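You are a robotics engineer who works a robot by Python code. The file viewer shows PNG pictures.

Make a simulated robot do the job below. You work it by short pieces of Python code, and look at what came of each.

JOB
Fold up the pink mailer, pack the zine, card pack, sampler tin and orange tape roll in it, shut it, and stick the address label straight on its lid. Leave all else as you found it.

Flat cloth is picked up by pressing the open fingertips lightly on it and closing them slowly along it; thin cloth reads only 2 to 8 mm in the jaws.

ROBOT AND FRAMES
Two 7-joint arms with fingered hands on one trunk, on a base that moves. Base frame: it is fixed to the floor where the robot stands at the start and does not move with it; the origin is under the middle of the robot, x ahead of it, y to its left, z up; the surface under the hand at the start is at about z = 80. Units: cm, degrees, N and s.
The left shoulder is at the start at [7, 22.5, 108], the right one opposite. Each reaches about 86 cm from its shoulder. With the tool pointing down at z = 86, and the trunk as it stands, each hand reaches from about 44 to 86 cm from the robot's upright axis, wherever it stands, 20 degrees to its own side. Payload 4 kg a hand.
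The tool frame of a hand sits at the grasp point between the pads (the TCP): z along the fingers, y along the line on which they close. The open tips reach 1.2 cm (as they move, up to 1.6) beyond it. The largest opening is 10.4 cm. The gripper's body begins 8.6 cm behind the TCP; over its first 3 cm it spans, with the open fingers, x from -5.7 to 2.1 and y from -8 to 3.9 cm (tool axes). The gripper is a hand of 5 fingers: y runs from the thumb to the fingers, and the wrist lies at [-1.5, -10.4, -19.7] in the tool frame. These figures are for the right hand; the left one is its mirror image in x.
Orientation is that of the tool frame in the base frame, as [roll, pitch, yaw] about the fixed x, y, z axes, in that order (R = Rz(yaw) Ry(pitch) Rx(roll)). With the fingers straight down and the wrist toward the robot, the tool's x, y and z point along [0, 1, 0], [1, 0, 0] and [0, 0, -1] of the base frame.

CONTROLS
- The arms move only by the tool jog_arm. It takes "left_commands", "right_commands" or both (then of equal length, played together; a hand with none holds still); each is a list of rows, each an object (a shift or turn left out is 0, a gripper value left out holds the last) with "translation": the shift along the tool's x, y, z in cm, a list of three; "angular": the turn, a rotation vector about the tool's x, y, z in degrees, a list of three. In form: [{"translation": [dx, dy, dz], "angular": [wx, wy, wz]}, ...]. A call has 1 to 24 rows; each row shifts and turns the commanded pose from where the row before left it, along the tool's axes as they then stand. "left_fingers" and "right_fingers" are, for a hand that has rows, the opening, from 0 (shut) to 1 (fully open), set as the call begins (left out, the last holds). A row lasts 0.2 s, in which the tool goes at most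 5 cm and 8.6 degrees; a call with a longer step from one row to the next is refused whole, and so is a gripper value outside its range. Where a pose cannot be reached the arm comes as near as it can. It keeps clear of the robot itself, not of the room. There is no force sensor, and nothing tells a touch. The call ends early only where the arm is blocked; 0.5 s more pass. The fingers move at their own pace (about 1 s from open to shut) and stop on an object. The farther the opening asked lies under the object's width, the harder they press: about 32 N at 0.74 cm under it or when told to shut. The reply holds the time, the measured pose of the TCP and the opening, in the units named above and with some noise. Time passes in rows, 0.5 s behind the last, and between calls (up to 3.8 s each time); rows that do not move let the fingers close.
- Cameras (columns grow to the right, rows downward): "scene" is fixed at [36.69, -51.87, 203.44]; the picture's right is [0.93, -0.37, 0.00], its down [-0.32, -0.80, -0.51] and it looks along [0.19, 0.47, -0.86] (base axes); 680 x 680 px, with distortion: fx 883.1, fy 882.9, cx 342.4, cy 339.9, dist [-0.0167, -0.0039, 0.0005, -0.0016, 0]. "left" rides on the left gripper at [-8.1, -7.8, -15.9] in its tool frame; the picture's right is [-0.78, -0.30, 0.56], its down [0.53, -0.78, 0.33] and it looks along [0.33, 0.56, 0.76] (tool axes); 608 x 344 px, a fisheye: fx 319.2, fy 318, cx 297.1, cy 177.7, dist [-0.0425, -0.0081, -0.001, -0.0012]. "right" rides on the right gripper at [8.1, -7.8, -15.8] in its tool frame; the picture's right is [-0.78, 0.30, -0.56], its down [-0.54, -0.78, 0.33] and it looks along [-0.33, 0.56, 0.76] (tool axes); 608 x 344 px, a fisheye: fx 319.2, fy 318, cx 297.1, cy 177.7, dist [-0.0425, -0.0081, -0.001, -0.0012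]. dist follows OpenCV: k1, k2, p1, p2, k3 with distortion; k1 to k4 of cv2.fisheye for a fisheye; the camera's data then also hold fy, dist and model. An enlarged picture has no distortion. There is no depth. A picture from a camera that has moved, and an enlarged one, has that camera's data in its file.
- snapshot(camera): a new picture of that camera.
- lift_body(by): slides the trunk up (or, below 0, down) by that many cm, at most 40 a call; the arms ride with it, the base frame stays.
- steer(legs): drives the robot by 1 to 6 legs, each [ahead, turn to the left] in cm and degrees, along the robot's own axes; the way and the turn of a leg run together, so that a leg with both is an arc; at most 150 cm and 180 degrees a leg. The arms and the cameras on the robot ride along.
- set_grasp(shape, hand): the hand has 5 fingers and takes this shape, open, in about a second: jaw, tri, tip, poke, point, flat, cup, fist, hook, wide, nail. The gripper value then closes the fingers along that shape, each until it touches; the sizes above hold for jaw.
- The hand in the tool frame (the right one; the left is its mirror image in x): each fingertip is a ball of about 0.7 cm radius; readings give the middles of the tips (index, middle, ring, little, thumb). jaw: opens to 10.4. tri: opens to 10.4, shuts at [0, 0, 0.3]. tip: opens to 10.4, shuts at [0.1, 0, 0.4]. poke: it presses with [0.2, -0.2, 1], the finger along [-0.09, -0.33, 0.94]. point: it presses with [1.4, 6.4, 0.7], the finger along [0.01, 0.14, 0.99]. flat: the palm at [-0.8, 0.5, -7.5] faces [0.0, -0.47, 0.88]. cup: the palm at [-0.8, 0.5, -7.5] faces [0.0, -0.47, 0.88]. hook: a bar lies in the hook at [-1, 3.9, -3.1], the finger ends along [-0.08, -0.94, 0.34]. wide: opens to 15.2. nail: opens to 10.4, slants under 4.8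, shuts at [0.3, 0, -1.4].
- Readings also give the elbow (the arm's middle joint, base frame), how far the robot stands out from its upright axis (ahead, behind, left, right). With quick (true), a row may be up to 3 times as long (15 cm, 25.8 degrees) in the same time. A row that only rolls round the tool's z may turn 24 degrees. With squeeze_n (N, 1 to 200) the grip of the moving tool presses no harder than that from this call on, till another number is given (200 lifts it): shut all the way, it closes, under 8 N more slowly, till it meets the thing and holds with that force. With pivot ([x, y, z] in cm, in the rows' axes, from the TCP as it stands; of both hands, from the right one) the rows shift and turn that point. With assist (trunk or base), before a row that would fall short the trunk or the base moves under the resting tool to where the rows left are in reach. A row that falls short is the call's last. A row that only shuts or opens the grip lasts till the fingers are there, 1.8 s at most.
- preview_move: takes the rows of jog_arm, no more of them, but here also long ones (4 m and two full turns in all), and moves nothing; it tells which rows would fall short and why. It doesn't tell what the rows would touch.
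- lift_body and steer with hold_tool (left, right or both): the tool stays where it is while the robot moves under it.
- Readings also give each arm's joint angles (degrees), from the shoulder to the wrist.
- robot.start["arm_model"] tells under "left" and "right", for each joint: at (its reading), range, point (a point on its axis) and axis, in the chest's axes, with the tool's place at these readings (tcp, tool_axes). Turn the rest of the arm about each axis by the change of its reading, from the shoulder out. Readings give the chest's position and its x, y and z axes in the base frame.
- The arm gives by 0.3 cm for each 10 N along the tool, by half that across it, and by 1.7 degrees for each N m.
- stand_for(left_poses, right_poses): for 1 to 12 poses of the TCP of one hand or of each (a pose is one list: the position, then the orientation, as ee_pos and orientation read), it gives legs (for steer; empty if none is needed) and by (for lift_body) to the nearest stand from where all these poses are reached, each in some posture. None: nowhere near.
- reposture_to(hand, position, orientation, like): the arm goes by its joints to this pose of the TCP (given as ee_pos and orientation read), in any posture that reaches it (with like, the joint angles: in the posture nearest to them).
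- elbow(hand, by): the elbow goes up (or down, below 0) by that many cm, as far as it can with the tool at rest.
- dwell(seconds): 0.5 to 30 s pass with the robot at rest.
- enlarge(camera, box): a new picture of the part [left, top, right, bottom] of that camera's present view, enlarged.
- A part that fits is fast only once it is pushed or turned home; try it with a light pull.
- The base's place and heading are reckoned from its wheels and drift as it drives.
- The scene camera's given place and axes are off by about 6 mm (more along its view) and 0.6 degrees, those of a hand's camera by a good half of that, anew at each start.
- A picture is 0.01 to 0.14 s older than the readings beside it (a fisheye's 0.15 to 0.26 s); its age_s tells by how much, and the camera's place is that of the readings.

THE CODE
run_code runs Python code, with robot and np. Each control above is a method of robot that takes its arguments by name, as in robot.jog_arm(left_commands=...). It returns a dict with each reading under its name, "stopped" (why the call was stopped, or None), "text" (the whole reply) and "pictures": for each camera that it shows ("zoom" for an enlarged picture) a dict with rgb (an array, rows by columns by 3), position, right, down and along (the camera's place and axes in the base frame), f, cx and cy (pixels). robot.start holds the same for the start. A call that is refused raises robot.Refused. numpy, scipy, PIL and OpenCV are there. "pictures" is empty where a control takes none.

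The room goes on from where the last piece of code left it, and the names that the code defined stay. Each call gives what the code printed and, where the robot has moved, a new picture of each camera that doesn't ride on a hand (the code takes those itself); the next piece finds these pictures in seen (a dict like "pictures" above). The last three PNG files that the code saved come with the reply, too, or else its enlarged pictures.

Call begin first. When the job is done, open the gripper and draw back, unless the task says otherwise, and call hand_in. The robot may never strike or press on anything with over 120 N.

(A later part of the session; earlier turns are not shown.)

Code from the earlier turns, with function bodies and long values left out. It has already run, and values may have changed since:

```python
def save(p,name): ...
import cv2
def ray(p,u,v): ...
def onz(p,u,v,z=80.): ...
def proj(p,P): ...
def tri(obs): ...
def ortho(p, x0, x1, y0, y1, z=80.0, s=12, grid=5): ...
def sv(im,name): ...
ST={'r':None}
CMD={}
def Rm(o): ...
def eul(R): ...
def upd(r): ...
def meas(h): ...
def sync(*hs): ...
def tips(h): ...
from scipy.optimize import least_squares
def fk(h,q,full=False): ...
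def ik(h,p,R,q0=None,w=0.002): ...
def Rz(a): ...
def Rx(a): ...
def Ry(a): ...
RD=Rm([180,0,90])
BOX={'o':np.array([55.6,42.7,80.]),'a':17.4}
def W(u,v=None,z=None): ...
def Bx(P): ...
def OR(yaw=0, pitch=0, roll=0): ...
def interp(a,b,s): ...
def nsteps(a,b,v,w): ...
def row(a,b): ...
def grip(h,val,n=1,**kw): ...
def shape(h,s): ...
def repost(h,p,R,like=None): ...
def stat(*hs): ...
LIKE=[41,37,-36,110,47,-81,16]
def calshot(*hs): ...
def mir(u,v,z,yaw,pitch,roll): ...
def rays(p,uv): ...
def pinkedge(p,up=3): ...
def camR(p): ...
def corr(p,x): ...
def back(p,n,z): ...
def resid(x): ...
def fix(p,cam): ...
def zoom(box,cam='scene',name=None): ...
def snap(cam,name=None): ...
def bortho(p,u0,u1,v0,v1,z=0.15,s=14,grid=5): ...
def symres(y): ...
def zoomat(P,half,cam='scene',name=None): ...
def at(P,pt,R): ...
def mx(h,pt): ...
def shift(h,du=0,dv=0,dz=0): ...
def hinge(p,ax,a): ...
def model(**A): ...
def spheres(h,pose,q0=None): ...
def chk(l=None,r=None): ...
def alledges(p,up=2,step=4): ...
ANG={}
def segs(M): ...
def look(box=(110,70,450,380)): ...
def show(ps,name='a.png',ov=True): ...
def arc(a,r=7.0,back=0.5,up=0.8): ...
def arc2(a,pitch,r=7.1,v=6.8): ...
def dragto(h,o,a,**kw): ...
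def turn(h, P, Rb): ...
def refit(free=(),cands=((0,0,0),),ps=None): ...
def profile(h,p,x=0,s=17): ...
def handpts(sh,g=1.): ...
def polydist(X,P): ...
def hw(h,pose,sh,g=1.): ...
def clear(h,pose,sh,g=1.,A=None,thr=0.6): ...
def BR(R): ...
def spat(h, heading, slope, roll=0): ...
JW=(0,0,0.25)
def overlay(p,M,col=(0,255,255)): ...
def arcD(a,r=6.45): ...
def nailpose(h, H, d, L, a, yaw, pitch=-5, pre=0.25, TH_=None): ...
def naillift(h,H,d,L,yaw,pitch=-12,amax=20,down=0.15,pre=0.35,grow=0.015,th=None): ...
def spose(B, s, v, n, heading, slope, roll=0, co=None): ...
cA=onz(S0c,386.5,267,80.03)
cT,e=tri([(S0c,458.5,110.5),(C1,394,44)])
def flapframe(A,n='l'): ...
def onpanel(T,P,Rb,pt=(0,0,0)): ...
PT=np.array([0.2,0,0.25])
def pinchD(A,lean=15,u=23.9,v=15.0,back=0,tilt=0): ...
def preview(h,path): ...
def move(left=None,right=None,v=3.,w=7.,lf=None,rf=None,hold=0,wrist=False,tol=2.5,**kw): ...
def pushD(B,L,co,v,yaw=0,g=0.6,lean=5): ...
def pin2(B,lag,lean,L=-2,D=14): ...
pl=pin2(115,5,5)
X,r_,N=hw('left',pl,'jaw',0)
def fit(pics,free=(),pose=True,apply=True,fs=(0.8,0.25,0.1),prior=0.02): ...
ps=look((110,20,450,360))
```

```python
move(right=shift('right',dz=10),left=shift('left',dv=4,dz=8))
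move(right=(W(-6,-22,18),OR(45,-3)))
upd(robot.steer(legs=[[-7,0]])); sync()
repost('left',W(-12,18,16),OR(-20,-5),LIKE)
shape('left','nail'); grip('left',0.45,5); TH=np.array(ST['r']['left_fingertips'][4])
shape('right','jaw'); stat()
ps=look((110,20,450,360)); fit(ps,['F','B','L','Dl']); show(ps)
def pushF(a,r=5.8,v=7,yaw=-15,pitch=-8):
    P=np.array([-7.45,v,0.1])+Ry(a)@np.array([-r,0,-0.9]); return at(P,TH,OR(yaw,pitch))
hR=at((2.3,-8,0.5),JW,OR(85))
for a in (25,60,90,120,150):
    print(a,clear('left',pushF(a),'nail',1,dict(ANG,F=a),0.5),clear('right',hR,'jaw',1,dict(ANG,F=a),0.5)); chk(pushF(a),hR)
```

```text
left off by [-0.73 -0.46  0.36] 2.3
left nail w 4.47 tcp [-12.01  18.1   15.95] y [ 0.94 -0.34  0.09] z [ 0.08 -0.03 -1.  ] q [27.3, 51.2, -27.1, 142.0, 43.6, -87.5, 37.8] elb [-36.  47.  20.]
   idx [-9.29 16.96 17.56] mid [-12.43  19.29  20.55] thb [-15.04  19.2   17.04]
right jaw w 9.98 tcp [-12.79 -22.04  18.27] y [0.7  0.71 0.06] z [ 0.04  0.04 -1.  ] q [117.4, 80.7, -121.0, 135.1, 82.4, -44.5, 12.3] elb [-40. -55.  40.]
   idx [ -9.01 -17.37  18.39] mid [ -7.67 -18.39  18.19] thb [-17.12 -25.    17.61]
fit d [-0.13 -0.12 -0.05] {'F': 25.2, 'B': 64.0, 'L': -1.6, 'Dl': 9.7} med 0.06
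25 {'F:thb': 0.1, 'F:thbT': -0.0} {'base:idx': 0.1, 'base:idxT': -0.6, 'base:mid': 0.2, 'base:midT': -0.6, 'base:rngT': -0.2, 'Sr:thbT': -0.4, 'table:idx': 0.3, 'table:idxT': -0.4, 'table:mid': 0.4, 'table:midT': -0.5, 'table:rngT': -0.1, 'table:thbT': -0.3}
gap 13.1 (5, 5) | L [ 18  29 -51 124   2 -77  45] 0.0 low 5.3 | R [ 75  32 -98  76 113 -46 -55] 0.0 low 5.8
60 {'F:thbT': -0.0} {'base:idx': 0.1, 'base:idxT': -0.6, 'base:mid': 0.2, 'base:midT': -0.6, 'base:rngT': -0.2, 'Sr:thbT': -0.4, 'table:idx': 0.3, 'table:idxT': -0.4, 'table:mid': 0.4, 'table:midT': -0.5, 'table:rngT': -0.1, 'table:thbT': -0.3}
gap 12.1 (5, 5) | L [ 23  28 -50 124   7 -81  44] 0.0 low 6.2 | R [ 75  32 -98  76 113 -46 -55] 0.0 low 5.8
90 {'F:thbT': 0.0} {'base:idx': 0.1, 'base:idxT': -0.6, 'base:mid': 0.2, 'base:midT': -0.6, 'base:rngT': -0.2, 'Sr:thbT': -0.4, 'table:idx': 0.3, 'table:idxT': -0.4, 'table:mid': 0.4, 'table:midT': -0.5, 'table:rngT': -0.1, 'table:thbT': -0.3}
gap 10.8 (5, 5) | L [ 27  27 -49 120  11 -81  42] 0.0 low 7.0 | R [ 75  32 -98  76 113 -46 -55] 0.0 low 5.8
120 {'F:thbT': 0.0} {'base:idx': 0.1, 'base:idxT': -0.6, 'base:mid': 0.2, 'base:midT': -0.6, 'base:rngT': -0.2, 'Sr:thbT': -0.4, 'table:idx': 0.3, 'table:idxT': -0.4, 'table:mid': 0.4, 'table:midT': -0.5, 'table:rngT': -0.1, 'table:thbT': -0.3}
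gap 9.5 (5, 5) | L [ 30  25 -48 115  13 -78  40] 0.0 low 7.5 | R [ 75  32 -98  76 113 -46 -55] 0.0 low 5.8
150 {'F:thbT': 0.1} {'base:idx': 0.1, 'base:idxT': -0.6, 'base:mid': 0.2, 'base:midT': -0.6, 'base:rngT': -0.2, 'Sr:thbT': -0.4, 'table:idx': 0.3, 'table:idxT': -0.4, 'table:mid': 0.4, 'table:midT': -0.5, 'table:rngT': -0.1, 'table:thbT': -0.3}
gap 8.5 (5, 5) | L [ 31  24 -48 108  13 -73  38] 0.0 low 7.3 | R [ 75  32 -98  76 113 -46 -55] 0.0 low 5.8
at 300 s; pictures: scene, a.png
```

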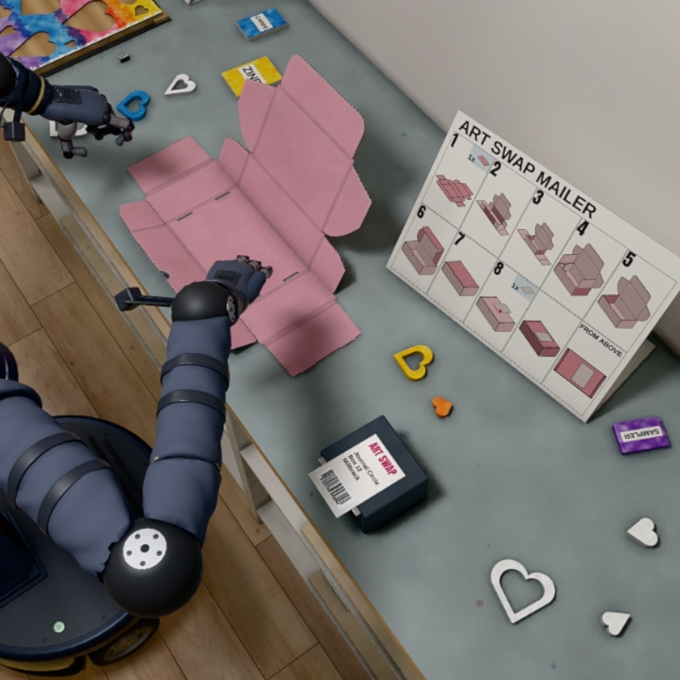

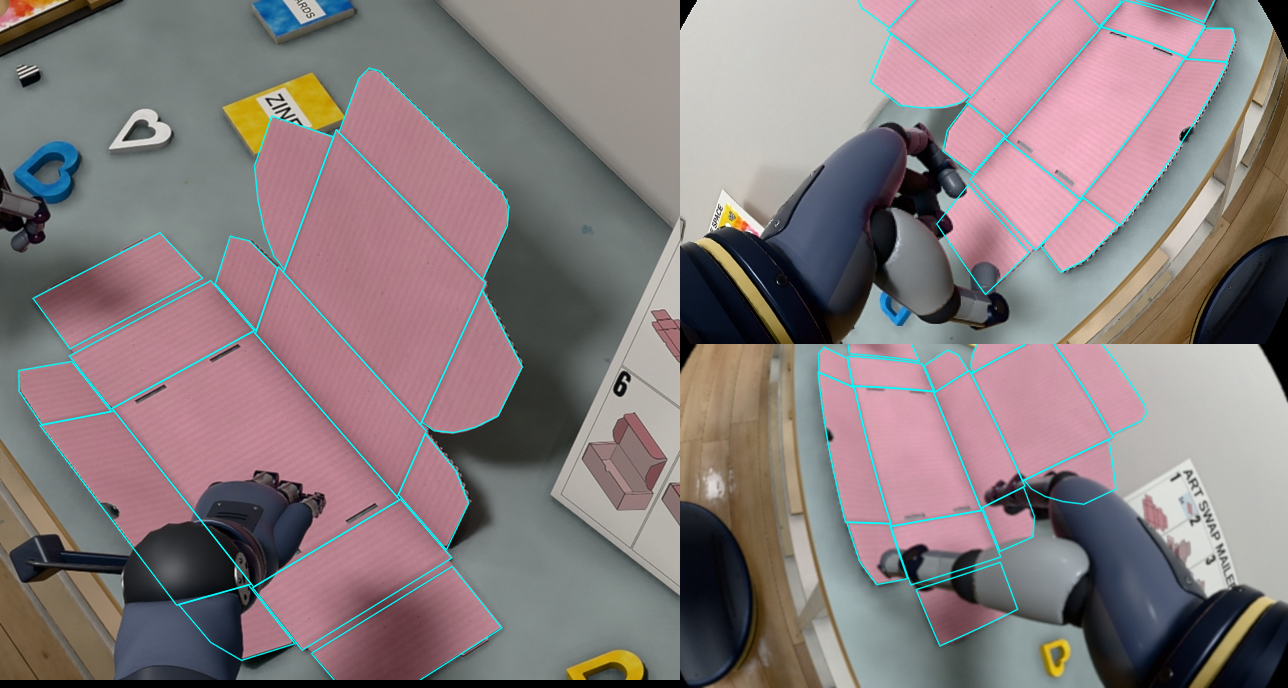

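```python
move(right=at((2.3,-8,8),JW,OR(85)),left=at((-16.5,8,8),TH,OR(-15,-8)))
move(right=at((2.3,-8,1.6),JW,OR(85)),left=at((-16.3,7,1.5),TH,OR(-15,-8)),hold=1)
move(right=at((2.3,-8,0.6),JW,OR(85)),v=0.5)
move(left=[pushF(a) for a in (24,35,50,65,80,95,110,125,140)],v=0.8,hold=2); stat('left')
ANG['F']=138; ps=look((110,20,450,360)); fit(ps,['F']); show(ps,'b.png')
move(left=[pushF(a) for a in (125,110,95,80,65)],v=1.2); move(left=shift('left',du=-1,dz=6),hold=2)
ANG['F']=80; ps=look((110,20,450,360)); fit(ps,['F']); show(ps)
```

```text
left elbow low [-35.42  38.11  11.42]
left elbow low [-38.59  37.79  10.48]
right off by [0.05 0.06 0.4 ] 0.8
left elbow low [-30.64  34.78  12.52]
left nail w 4.6 tcp [-0.49  6.17  3.71] y [ 0.96 -0.26  0.14] z [ 0.14 -0.04 -0.99] q [31.1, 24.7, -48.3, 110.3, 13.4, -74.4, 39.2] elb [-31.  35.  13.]
   idx [2.14 5.44 5.49] mid [-1.23  7.41  8.26] thb [-3.63  6.91  4.77]
fit d [  3.33   0.18 -14.91] {'F': 124.0} med 0.20
left elbow low [-43.89  29.04  14.6 ]
fit d [  2.89   0.47 -10.47] {'F': 55.0} med 0.08
at 315 s; pictures: scene, b.png, a.png
```

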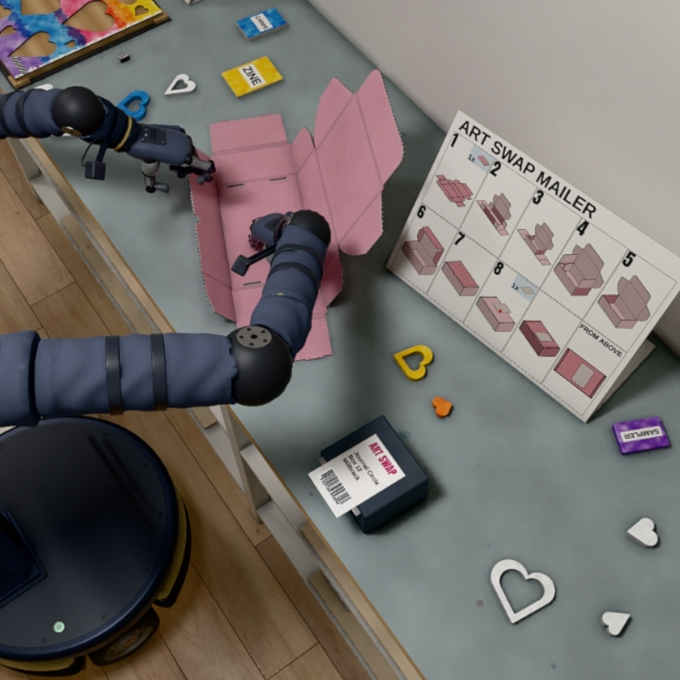

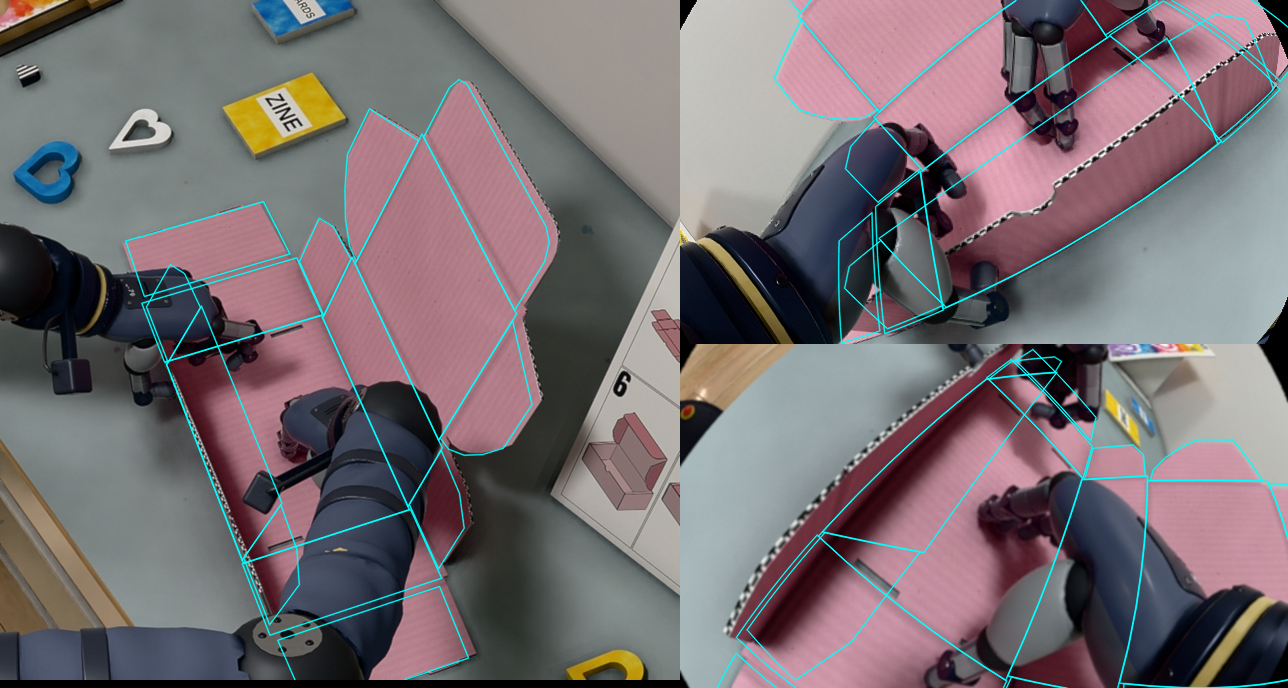

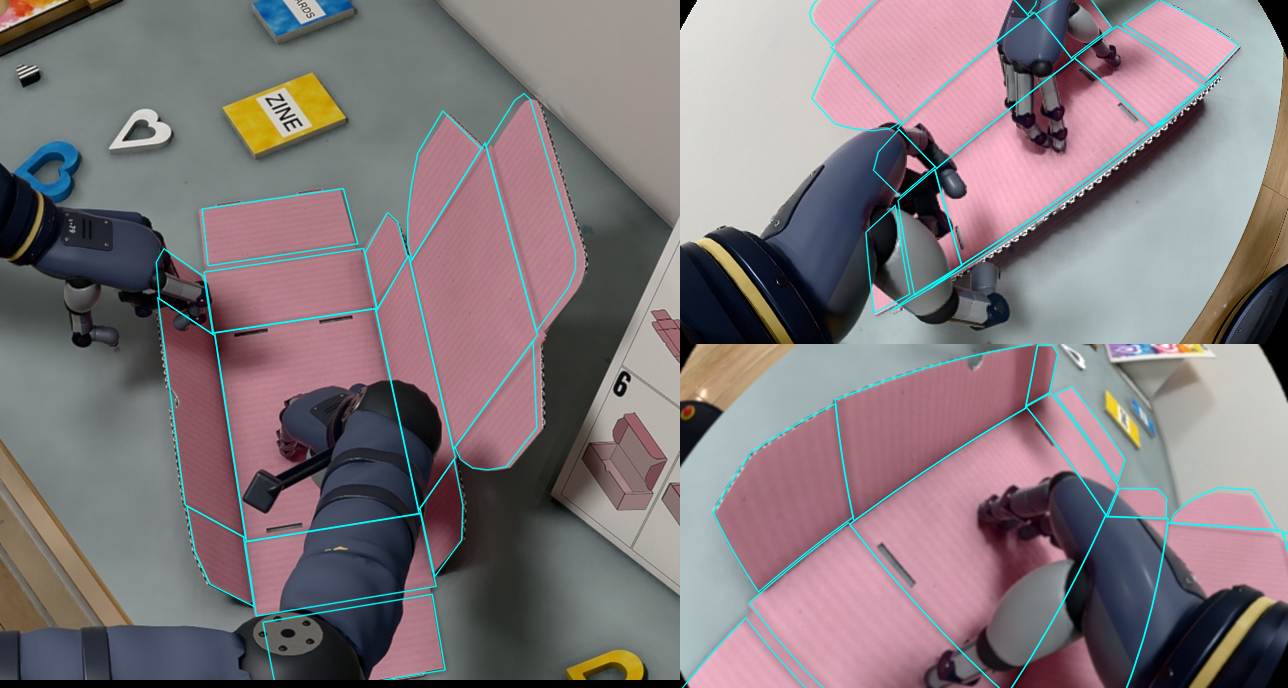

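```python
fit(ps,['F','B','L','Dl'],fs=(0.4,0.2,0.1)); show(ps); print(BOX); stat()
E=np.linspace(Bx(cA),Bx(cT),60); M=model(**ANG); print({k:round(float(polydist(E,M[k]).min()),1) for k in('Dr','Br','T','Ir')})
```

```text
fit d [-0.1   0.03  0.22] {'F': 55.9, 'B': 62.4, 'L': -2.1, 'Dl': 9.3} med 0.06
{'o': array([59.32, 40.17, 80.03]), 'a': np.float64(-11.502880753713187)}
left nail w 4.58 tcp [-12.2    3.3   10.06] y [ 0.99 -0.08  0.14] z [ 0.14 -0.01 -0.99] q [36.2, 34.6, -45.4, 120.6, 33.0, -74.8, 28.4] elb [-50.  21.  16.]
   idx [-9.47  3.07 11.84] mid [-13.15   4.36  14.61] thb [-15.42   3.44  11.12]
right jaw w 10.32 tcp [ 0.16 -8.64  1.45] y [-0.35  0.94  0.02] z [-0.    0.02 -1.  ] q [80.2, 32.2, -105.6, 76.8, 120.6, -41.5, -58.7] elb [ -5. -45.  33.]
   idx [-2.4  -3.55  1.18] mid [-0.86 -2.74  1.09] thb [  2.21 -14.16   1.2 ]
{'Dr': 9.3, 'Br': 10.3, 'T': 8.2, 'Ir': 14.4}
at 315 s; pictures: a.png
```

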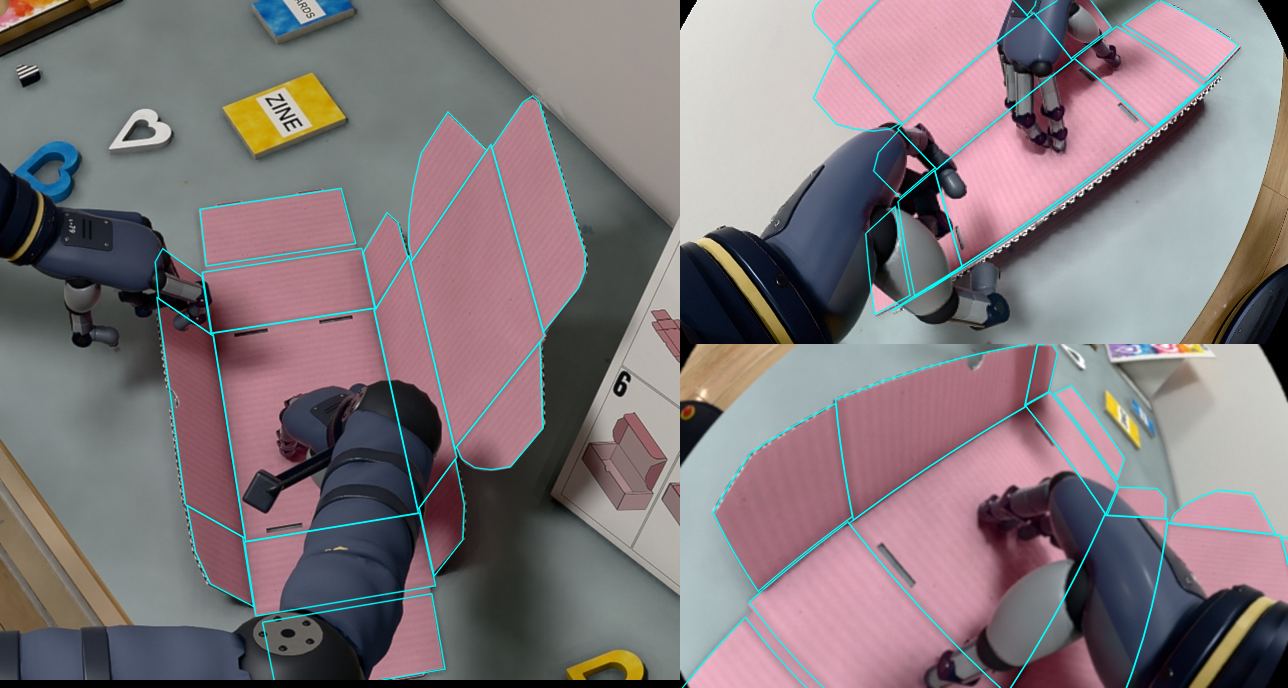

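```python
move(right=shift('right',dz=12)); move(right=(np.array([48.,5.,104.]),Rz(14+45)@RD))
def wallF(F,r=5.3,v=4,back=0):
    T=hinge([-7.45,0,0.1],[0,1,0],F); y=np.array([0,0,1.]); z=np.array([1.,0,0])
    return onpanel(T,(-7.45-r,v,0.1),np.array([np.cross(y,z),y,z]).T,PT+[0,0,back])
move(left=shift('left',dz=4)); shape('left','jaw'); grip('left',0.35,3)
print(clear('left',wallF(56),'jaw',0.35))
move(left=wallF(56,back=6),hold=1); move(left=wallF(56),v=1.5,hold=1); grip('left',0,3,squeeze_n=30)
dragto('left',(55,40.5),14.,v=0.8,w=2,hold=1); stat('left')
ps=look((110,20,450,360)); fit(ps,['F','B','L']); show(ps); print(BOX)
```

```text
right off by [-0.09 -0.28  0.28] 0.2
{}
left elbow low [-60.54  18.57  12.6 ]
left elbow low [-58.63  16.06  10.92]
left elbow low [-61.3    1.79   5.5 ]
left jaw w 0.0 tcp [-10.5    3.72   4.67] y [0.83 0.   0.55] z [ 0.55  0.   -0.83] q [-4.7, 11.9, -44.1, 123.9, -45.9, -61.8, 50.2] elb [-50.  27.   5.]
   idx [-9.74  3.25  4.67] mid [-9.93  4.8   4.56] thb [-10.88   3.72   4.09]
fit d [0.35 1.41 7.84] {'F': 55.7, 'B': 62.3, 'L': -2.0} med 0.05
{'o': array([55.  , 41.95, 80.03]), 'a': np.float64(21.84344475307208)}
at 331 s; pictures: scene, a.png
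```

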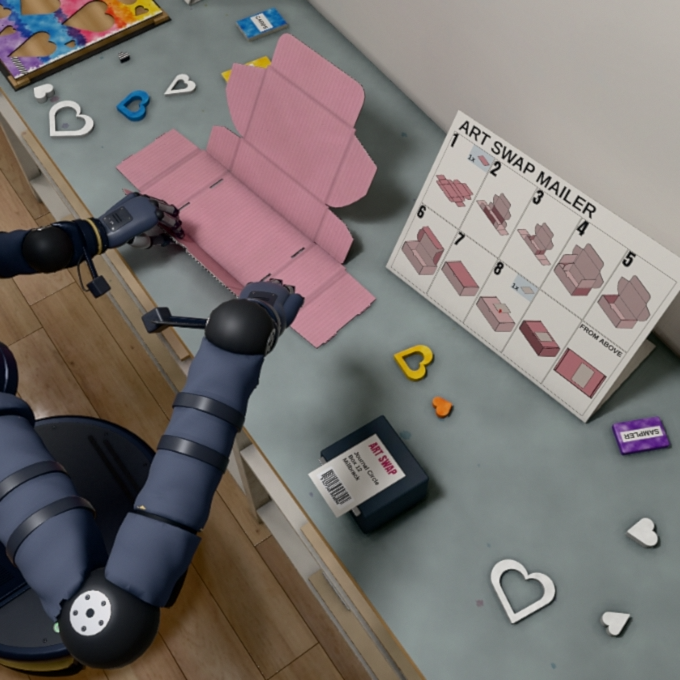

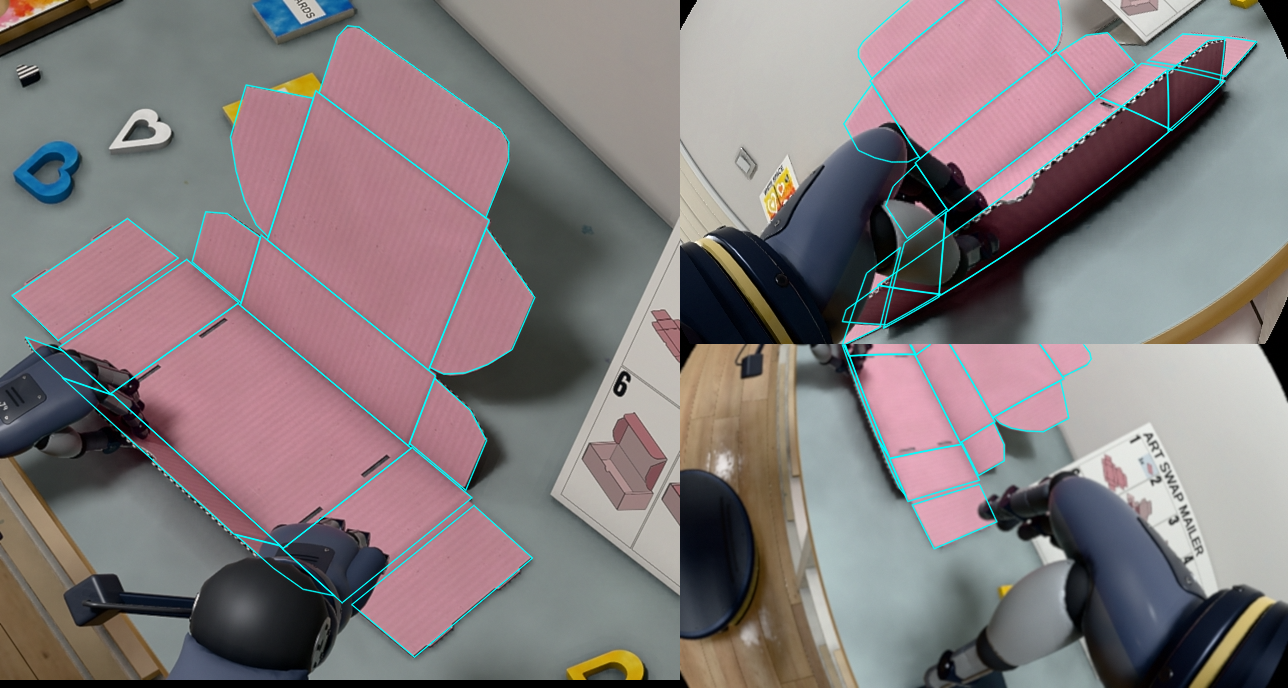

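```python
dragto('left',(55,40.5),14.5,v=0.8,w=2,hold=1)
grip('left',0.35,3); move(left=(CMD['left'][0]-CMD['left'][1][:,2]*7,CMD['left'][1]),v=2)
upd(robot.elbow(hand='left',by=18)); shape('left','point'); PTL=np.array(ST['r']['left_fingertips'][0]); print(PTL)
ps=look((110,20,450,360)); fit(ps,['F','B','L']); show(ps); print(BOX); stat()
def pushF(a,r=6.2,v=3,yaw=-20,pitch=-25):
    P=np.array([-7.45,v,0.1])+Ry(a)@np.array([-r,0,-0.9]); return at(P,PTL,OR(yaw,pitch))
hR=at((2.8,0.5,0.3),JW,OR(88))
for a,pit in ((56,-25),(90,-20),(120,-10),(155,0)):
    print(a,clear('left',pushF(a,pitch=pit),'point',1,dict(ANG,F=a),0.5),{k:v for k,v in clear('right',hR,'jaw',1,dict(ANG,F=a),0.5).items() if k[0] not in 'bt'}); chk(pushF(a,pitch=pit),hR)
    X,r_,N=hw('left',pushF(a,pitch=pit),'point'); Y,r2,N2=hw('right',hR,'jaw'); D=np.linalg.norm(X[:,None]-Y[None],axis=2)-r_[:,None]-r2[None]; i=np.unravel_index(D.argmin(),D.shape); print(round(D.min(),1),N[i[0]],N2[i[1]])
```

```text
left elbow low [-45.77  34.56   6.1 ]
left elbow low [-49.93  30.07   6.21]
[-1.43  6.43 -0.08]
fit d [0.3  1.15 6.15] {'F': 56.3, 'B': 62.0, 'L': -1.5} med 0.04
{'o': array([55.  , 41.69, 80.03]), 'a': np.float64(20.65468697590249)}
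left point w 0.0 tcp [-14.22   4.63  10.42] y [ 0.81 -0.2   0.56] z [ 0.54 -0.14 -0.83] q [62.3, 32.4, -109.5, 138.2, -20.8, -101.8, 98.0] elb [-20.  39.  24.]
   idx [-9.42  1.97 14.08] mid [-17.46   6.47  14.27] thb [-13.5    2.51  14.65]
right jaw w 10.32 tcp [-19.63 -31.73  24.2 ] y [ 0.78  0.62 -0.  ] z [ 0. -0. -1.] q [118.5, 92.3, -106.2, 126.0, 103.1, -64.1, -11.3] elb [-55. -52.  38.]
   idx [-15.6  -27.71  23.83] mid [-14.35 -28.93  23.73] thb [-24.24 -35.4   24.05]
56 {'F:idx': 0.0, 'F:idxT': 0.2} {'B:litT': 0.4}
gap 15.5 (5, 7) | L [  59   38 -117  133  -22  -87  102] 0.0 low 4.8 | R [ 73  10 -94  52 115 -55 -66] 0.0 low 5.6
12.6 idxT idx
90 {'F:idx': 0.4, 'F:idxT': 0.1} {'B:litT': 0.4}
gap 12.4 (5, 7) | L [  64   40 -110  133   -8  -81   98] 0.0 low 7.4 | R [ 73  10 -94  52 115 -55 -66] 0.0 low 5.6
9.2 idxT palm
120 {'F:idxT': 0.1} {'B:litT': 0.4}
gap 9.9 (5, 7) | L [  69   41 -102  129   13  -75   89] 0.0 low 9.0 | R [ 73  10 -94  52 115 -55 -66] 0.0 low 5.6
6.1 idxT idx
155 {'F:idxT': 0.0} {'B:litT': 0.4}
gap 6.1 (5, 5) | L [ 70  39 -97 119  30 -70  78] 0.0 low 8.5 | R [ 73  10 -94  52 115 -55 -66] 0.0 low 5.6
3.3 idx idx
at 339 s; pictures: scene, a.png
```

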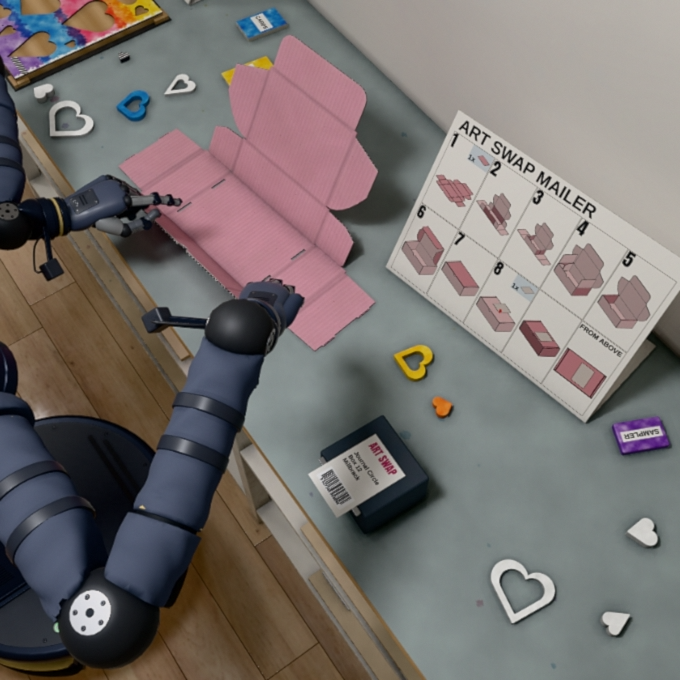

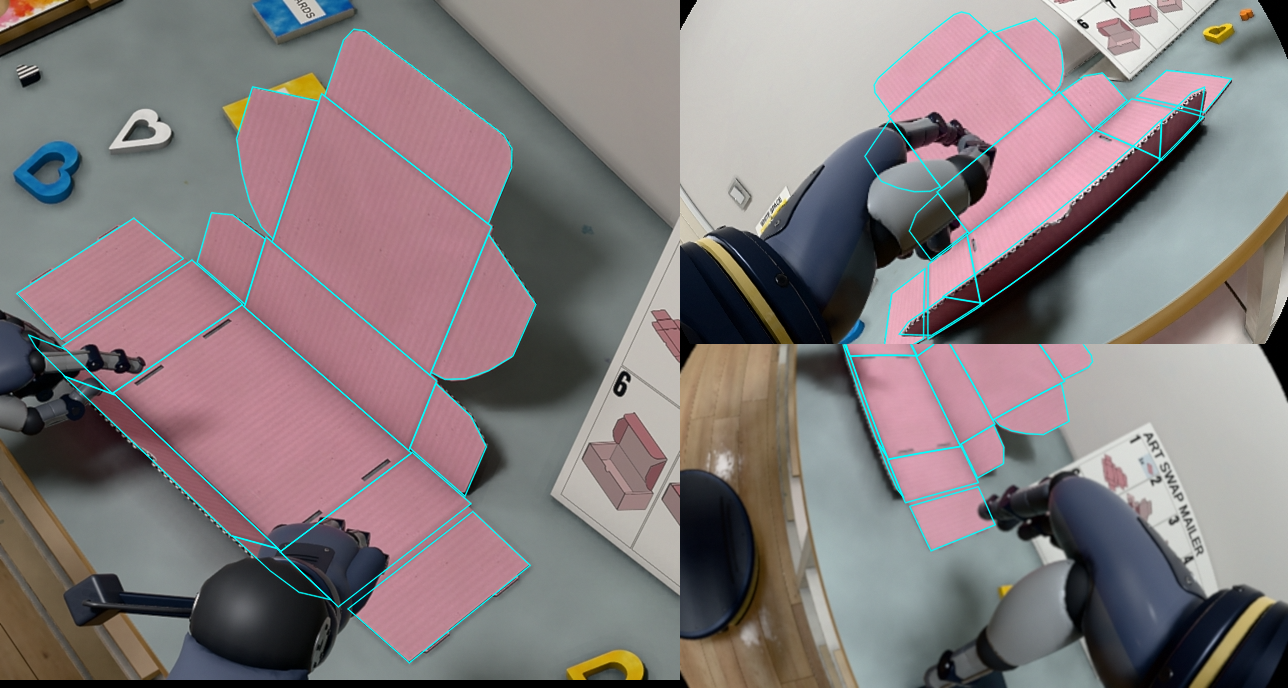

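```python
move(left=at((-16,4,10),PTL,OR(-20,-25)),right=at((0,-6,14),JW,OR(80)))
move(left=at((-14,3,4.4),PTL,OR(-20,-25)),right=at((2.5,0.5,5),JW,OR(88)))
move(right=at((2.5,0.5,1.6),JW,OR(88)),hold=1); move(right=at((2.5,0.5,0.3),JW,OR(88)),v=0.5)
move(left=[pushF(a,pitch=p_) for a,p_ in ((55,-25),(70,-23),(85,-20),(100,-17))],v=0.8,hold=1); stat()
ANG['F']=98; ps=look((110,20,450,360)); fit(ps,['F']); show(ps)
```

```text
Traceback (most recent call last):
  File "code65", line 2, in <module>
    move(left=at((-16,4,10),PTL,OR(-20,-25)),right=at((0,-6,14),JW,OR(80)))
    ~~~~^^^^^^^^^^^^^^^^^^^^^^^^^^^^^^^^^^^^^^^^^^^^^^^^^^^^^^^^^^^^^^^^^^^
  File "code56", line 20, in move
    if 'every row is in reach' not in pv['text']: raise RuntimeError(pv['text'])
                                                  ^^^^^^^^^^^^^^^^^^^^^^^^^^^^^^
RuntimeError: left hand would fall short: row 10, 12 (row 10: joint 4 at its end (1 is at the shoulder); short by 0.7 cm and 1.0 degrees; the last pose is in reach with the trunk moved by 5.0 cm; with assist the robot looks for a place from which the rows are in reach)
left fingertips at the last pose, as now bent (base frame): [[38.6, 39.7, 90.1], [29.9, 42.0, 91.7], [29.4, 43.5, 92.2], [29.2, 44.7, 92.3], [34.8, 39.3, 91.3]]
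right fingertips at the last pose, as now bent (base frame): [[55.4, 41.5, 94.1], [57.1, 42.0, 94.0], [58.7, 42.4, 94.4], [60.3, 42.3, 96.3], [58.1, 30.2, 94.2]]
at 339 s; pictures: scene
```

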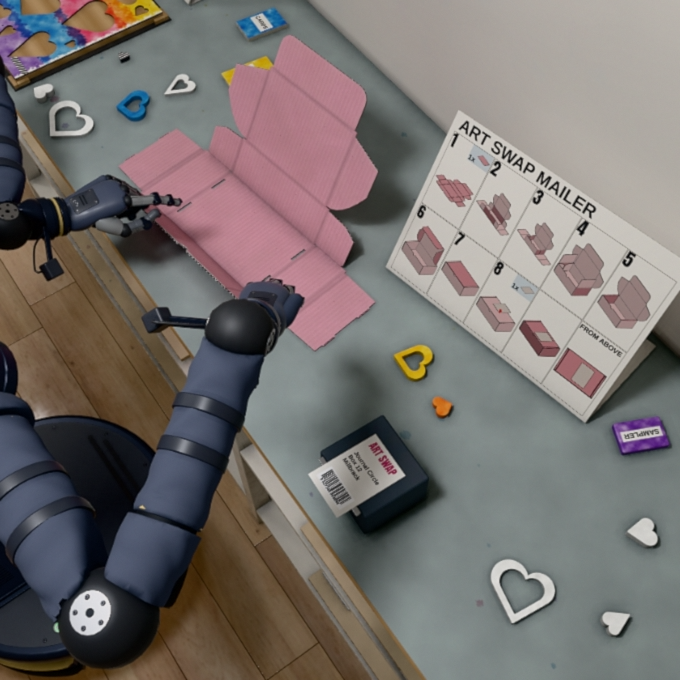

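```python
upd(robot.lift_body(by=5)); sync()
move(left=at((-15,4,10),PTL,OR(-25,-22)),right=at((0,-6,14),JW,OR(80)))
move(left=at((-14,3,4.4),PTL,OR(-20,-25)),right=at((2.5,0.5,5),JW,OR(88)))
move(right=at((2.5,0.5,1.6),JW,OR(88)),hold=1); move(right=at((2.5,0.5,0.3),JW,OR(88)),v=0.5)
move(left=[pushF(a,pitch=p_) for a,p_ in ((55,-25),(70,-23),(85,-20),(100,-17))],v=0.8,hold=1); stat()
ANG['F']=98; ps=look((110,20,450,360)); fit(ps,['F']); show(ps)
```

```text
right off by [0.06 0.11 0.73] 1.2
left point w 9.62 tcp [-12.67   6.47   4.47] y [ 0.9  -0.33  0.29] z [ 0.27 -0.1  -0.96] q [64.2, 38.8, -113.1, 126.2, -7.2, -75.5, 100.3] elb [-21.  42.  30.]
   idx [-7.67  3.09  6.23] mid [-14.46   8.24   9.71] thb [-11.27   4.04   7.96]
right jaw w 9.67 tcp [2.51 0.57 1.2 ] y [0.04 1.   0.02] z [ 0.01  0.02 -1.  ] q [72.4, 8.1, -102.0, 47.2, 126.3, -49.3, -73.8] elb [-21. -25.  33.]
   idx [2.12 6.26 0.93] mid [3.99 6.56 0.99] thb [ 2.27 -5.35  0.94]
fit d [0.24 0.16 0.09] {'F': 96.0} med 0.06
at 350 s; pictures: scene, a.png
```

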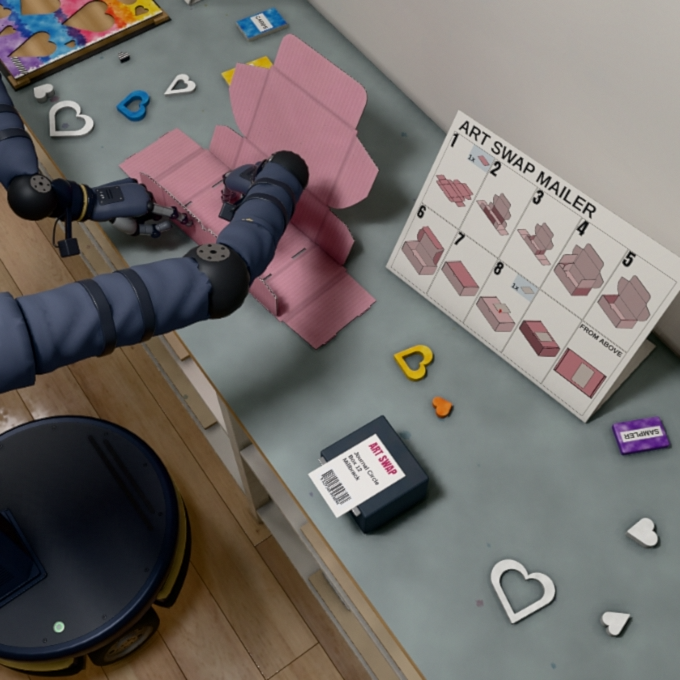

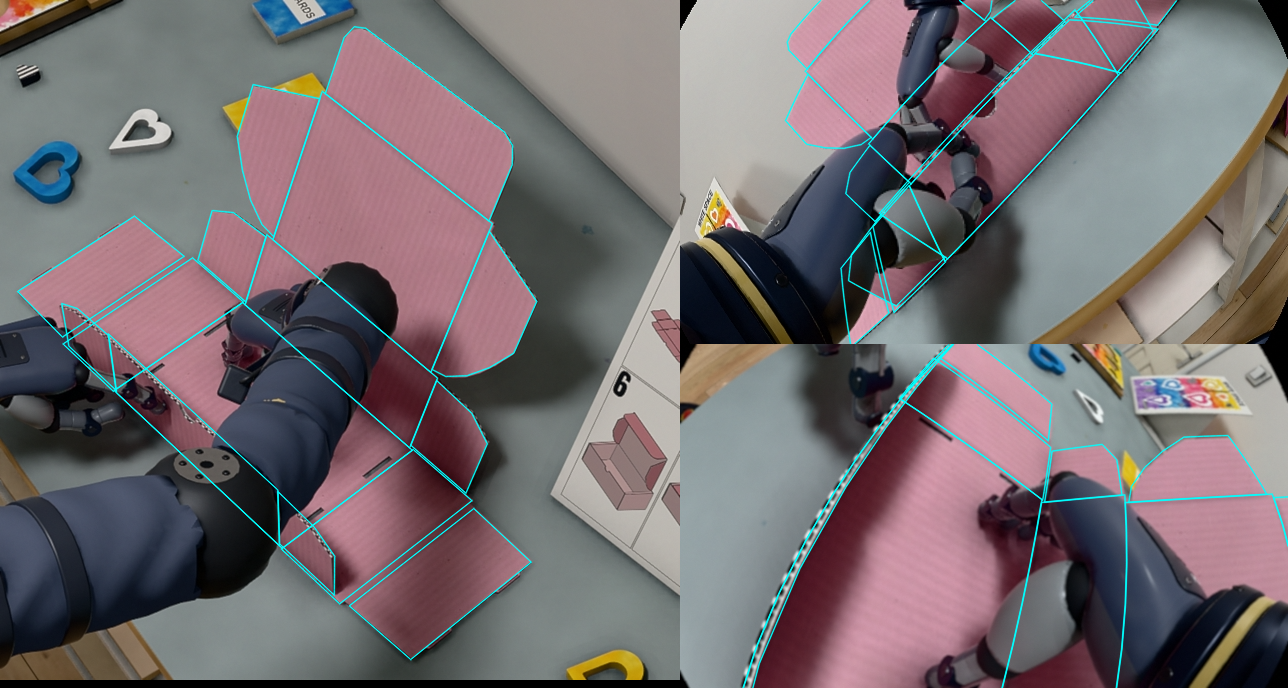

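```python
move(left=[pushF(a,pitch=p_) for a,p_ in ((112,-12),(125,-8),(135,-4),(143,-2))],v=0.8,hold=1); stat('left')
ANG['F']=140; ps=look((110,20,450,360)); fit(ps,['F'],pose=False); show(ps,'b.png')
move(left=[pushF(a,pitch=p_) for a,p_ in ((125,-8),(105,-15),(85,-20),(65,-23))],v=1.5,hold=2)
ANG['F']=82; ps=look((110,20,450,360)); fit(ps,['F']); show(ps)
```

```text
left off by [-0.24 -0.07  0.35] 1.2
left point w 9.62 tcp [-8.83  6.47  4.6 ] y [ 0.93 -0.36  0.05] z [ 0.04 -0.02 -1.  ] q [73.6, 37.5, -109.3, 117.2, 21.5, -63.7, 88.9] elb [-19.  41.  35.]
   idx [-3.63  2.96  4.88] mid [-9.33  7.8  10.23] thb [-6.7   3.77  7.46]
fit d [0. 0. 0.] {'F': 150.1} med 0.11
fit d [ 0.05 -0.03  0.23] {'F': 101.6} med 0.05
at 358 s; pictures: scene, b.png, a.png
```

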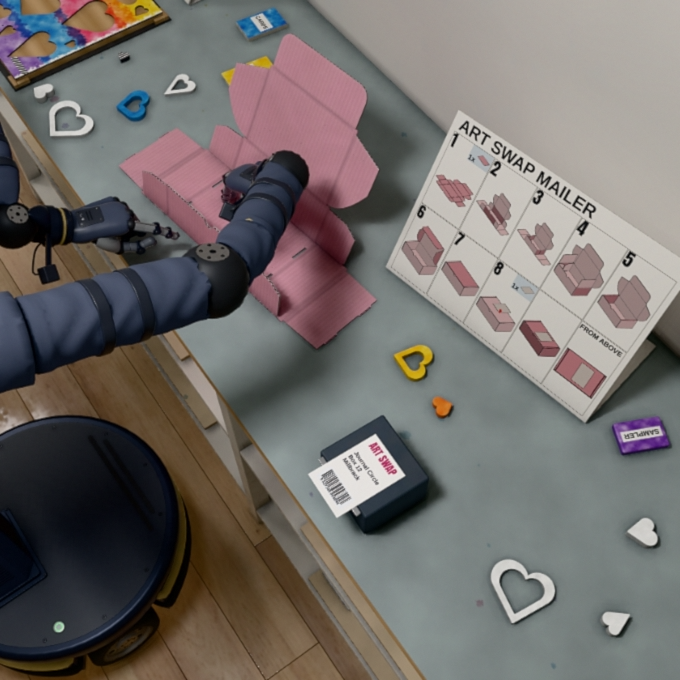

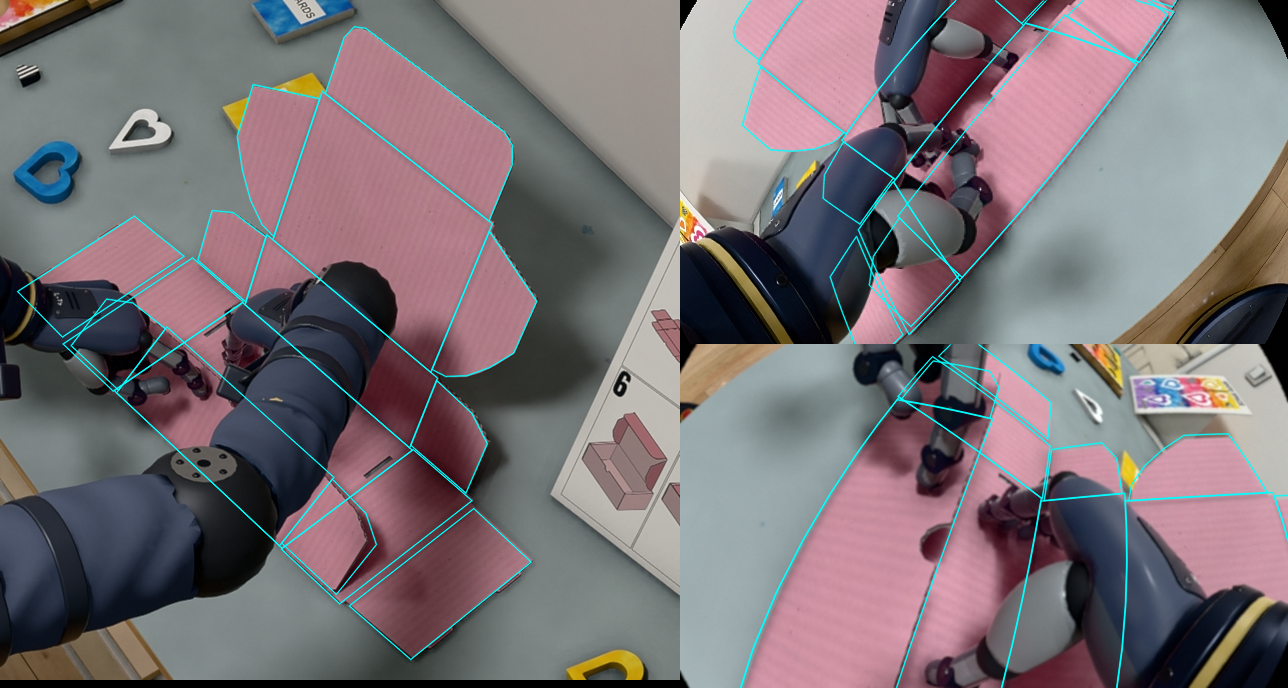

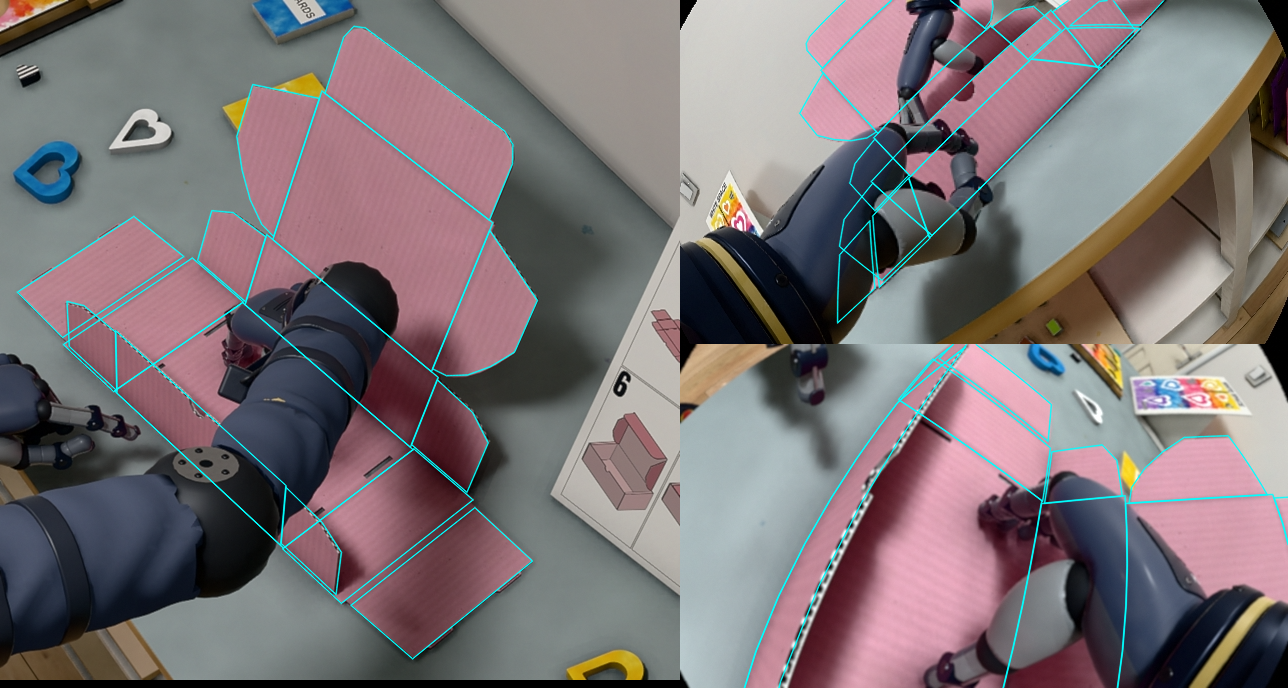

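```python
def pullF(a,r=6.3,v=3,yaw=-20,pitch=5):
    P=np.array([-7.45,v,0.1])+Ry(a)@np.array([-r,0,0.9]); return at(P,PTL,OR(yaw,pitch))
for a in (103,85,65): print(clear('left',pullF(a),'point',1,dict(ANG,F=a),0.5)); chk(pullF(a))
move(left=[at((-11,3,11),PTL,OR(-20,-5)),at((-4,3,10),PTL,OR(-20,5)),pullF(112)],v=2)
move(left=[pullF(a) for a in (100,88,78,68)],v=0.8,hold=1); stat('left')
ANG['F']=68; ps=look((110,20,450,360)); fit(ps,['F'],pose=False)
move(left=[pullF(a) for a in (85,100,112)],v=1.2,hold=2)
ANG['F']=92; ps=look((110,20,450,360)); fit(ps,['F']); show(ps)
```

```text
{'F:idx': -0.4, 'F:idxT': -0.1}
gap 8.3 (5, 7) | L [  74   37 -103  119   34  -70   82] 0.0 low 11.8 | R [  72    7 -102   45  126  -50  -74] 0.0 low 5.6
{'F:idx': -0.1, 'F:idxT': -0.1}
gap 8.8 (5, 7) | L [  73   37 -103  123   33  -73   84] 0.0 low 12.2 | R [  72    7 -102   45  126  -50  -74] 0.0 low 5.6
{'F:idx': 0.2, 'F:idxT': -0.2}
gap 9.6 (5, 7) | L [  72   37 -104  126   31  -75   87] 0.0 low 12.0 | R [  72    7 -102   45  126  -50  -74] 0.0 low 5.6
left point w 0.0 tcp [-14.41   6.56   6.97] y [ 0.94 -0.34 -0.09] z [-0.08  0.03 -1.  ] q [71.9, 37.7, -103.3, 125.7, 31.2, -74.8, 86.3] elb [-19.  41.  34.]
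   idx [-8.93  3.15  6.45] mid [-14.2    7.6   12.68] thb [-11.92   3.75   9.4 ]
fit d [0. 0. 0.] {'F': 72.8} med 0.06
fit d [-0.06  0.03 -0.24] {'F': 87.1} med 0.07
at 368 s; pictures: scene, a.png
```

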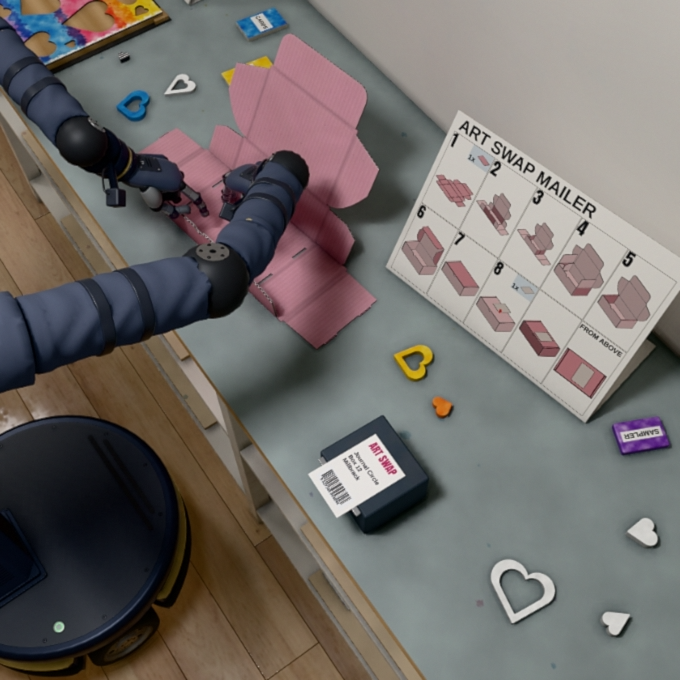

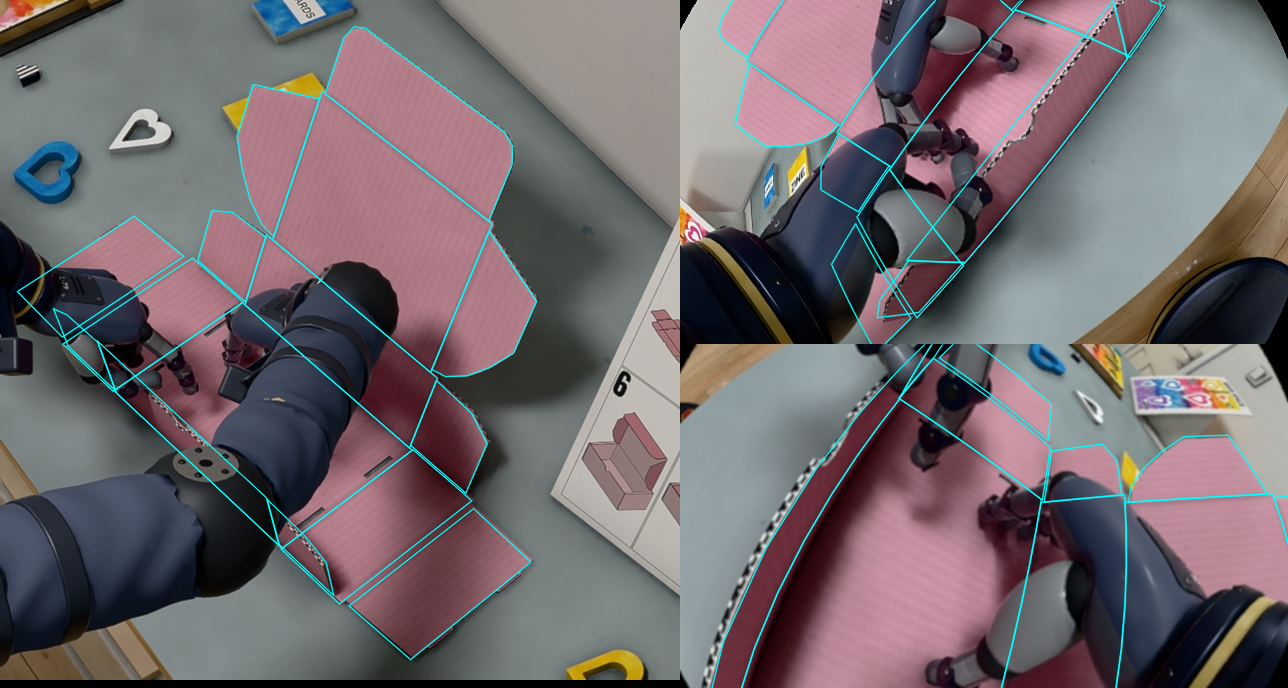

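```python
def edgeang(p,px,name='F'):
    H={'F':((-7.45,0,0.1),(-1,0,0),7.45,1),'B':((7.45,0,0.1),(1,0,0),7.5,1),'Sl':((0,11.65,0.1),(0,1,0),7.5,0),'Sr':((0,-11.65,0.1),(0,-1,0),7.5,0)}[name]
    o,d=ray(p,*px); o=Bx(o)-H[0]; d=d@Rz(BOX['a']); k=[i for i in range(3) if i!=H[3]]
    a=d[k]@d[k]; b=o[k]@d[k]; c=o[k]@o[k]-H[2]**2; t=(-b-np.sqrt(b*b-a*c))/a; X=o+t*d
    return round(float(np.degrees(np.arctan2(X[2],X@H[1]))),1)
print(edgeang(ps[2],(80,201)),edgeang(ps[2],(115,152)),edgeang(ps[1],(385,78)),edgeang(ps[0],(175,422)),edgeang(ps[0],(292,531)))
def corrug(p,step=3):
    im=p['rgb'].astype(np.float32); g=im.mean(2); sat=im.max(2)-im.min(2)
    k=(im[...,0]-im[...,1])/(g+10); pink=((k>0.10)&(im[...,0]>50)).astype(np.uint8)
    hi=g-cv2.GaussianBlur(g,(0,0),2.0); e=np.sqrt(cv2.GaussianBlur(hi*hi,(0,0),2.0))
    blue=cv2.GaussianBlur(((im[...,2]>im[...,0]+6)&(g<90)).astype(np.float32),(0,0),5)
    m=(e>13)&(hi>12)&(sat<45)&(g>90)&(cv2.dilate(pink,np.ones((7,7)))>0)&(blue<0.08)
    y,x=np.nonzero(m); return np.c_[x,y][::step].astype(float)
_alledges=alledges
def alledges(p): return np.vstack([_alledges(p),corrug(p,1)])
ims=[]
for p in ps:
    q=dict(p); q['rgb']=p['rgb'].copy()
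    for x,y in corrug(p,1).astype(int): q['rgb'][y,x]=(0,255,0)
    ims.append(q)
fit(ps,['F']); show(ims)
```

```text
85.5 86.7 80.9 82.6 82.6
fit d [0.01 0.01 0.19] {'F': 86.3} med 0.40
at 368 s; pictures: a.png
```

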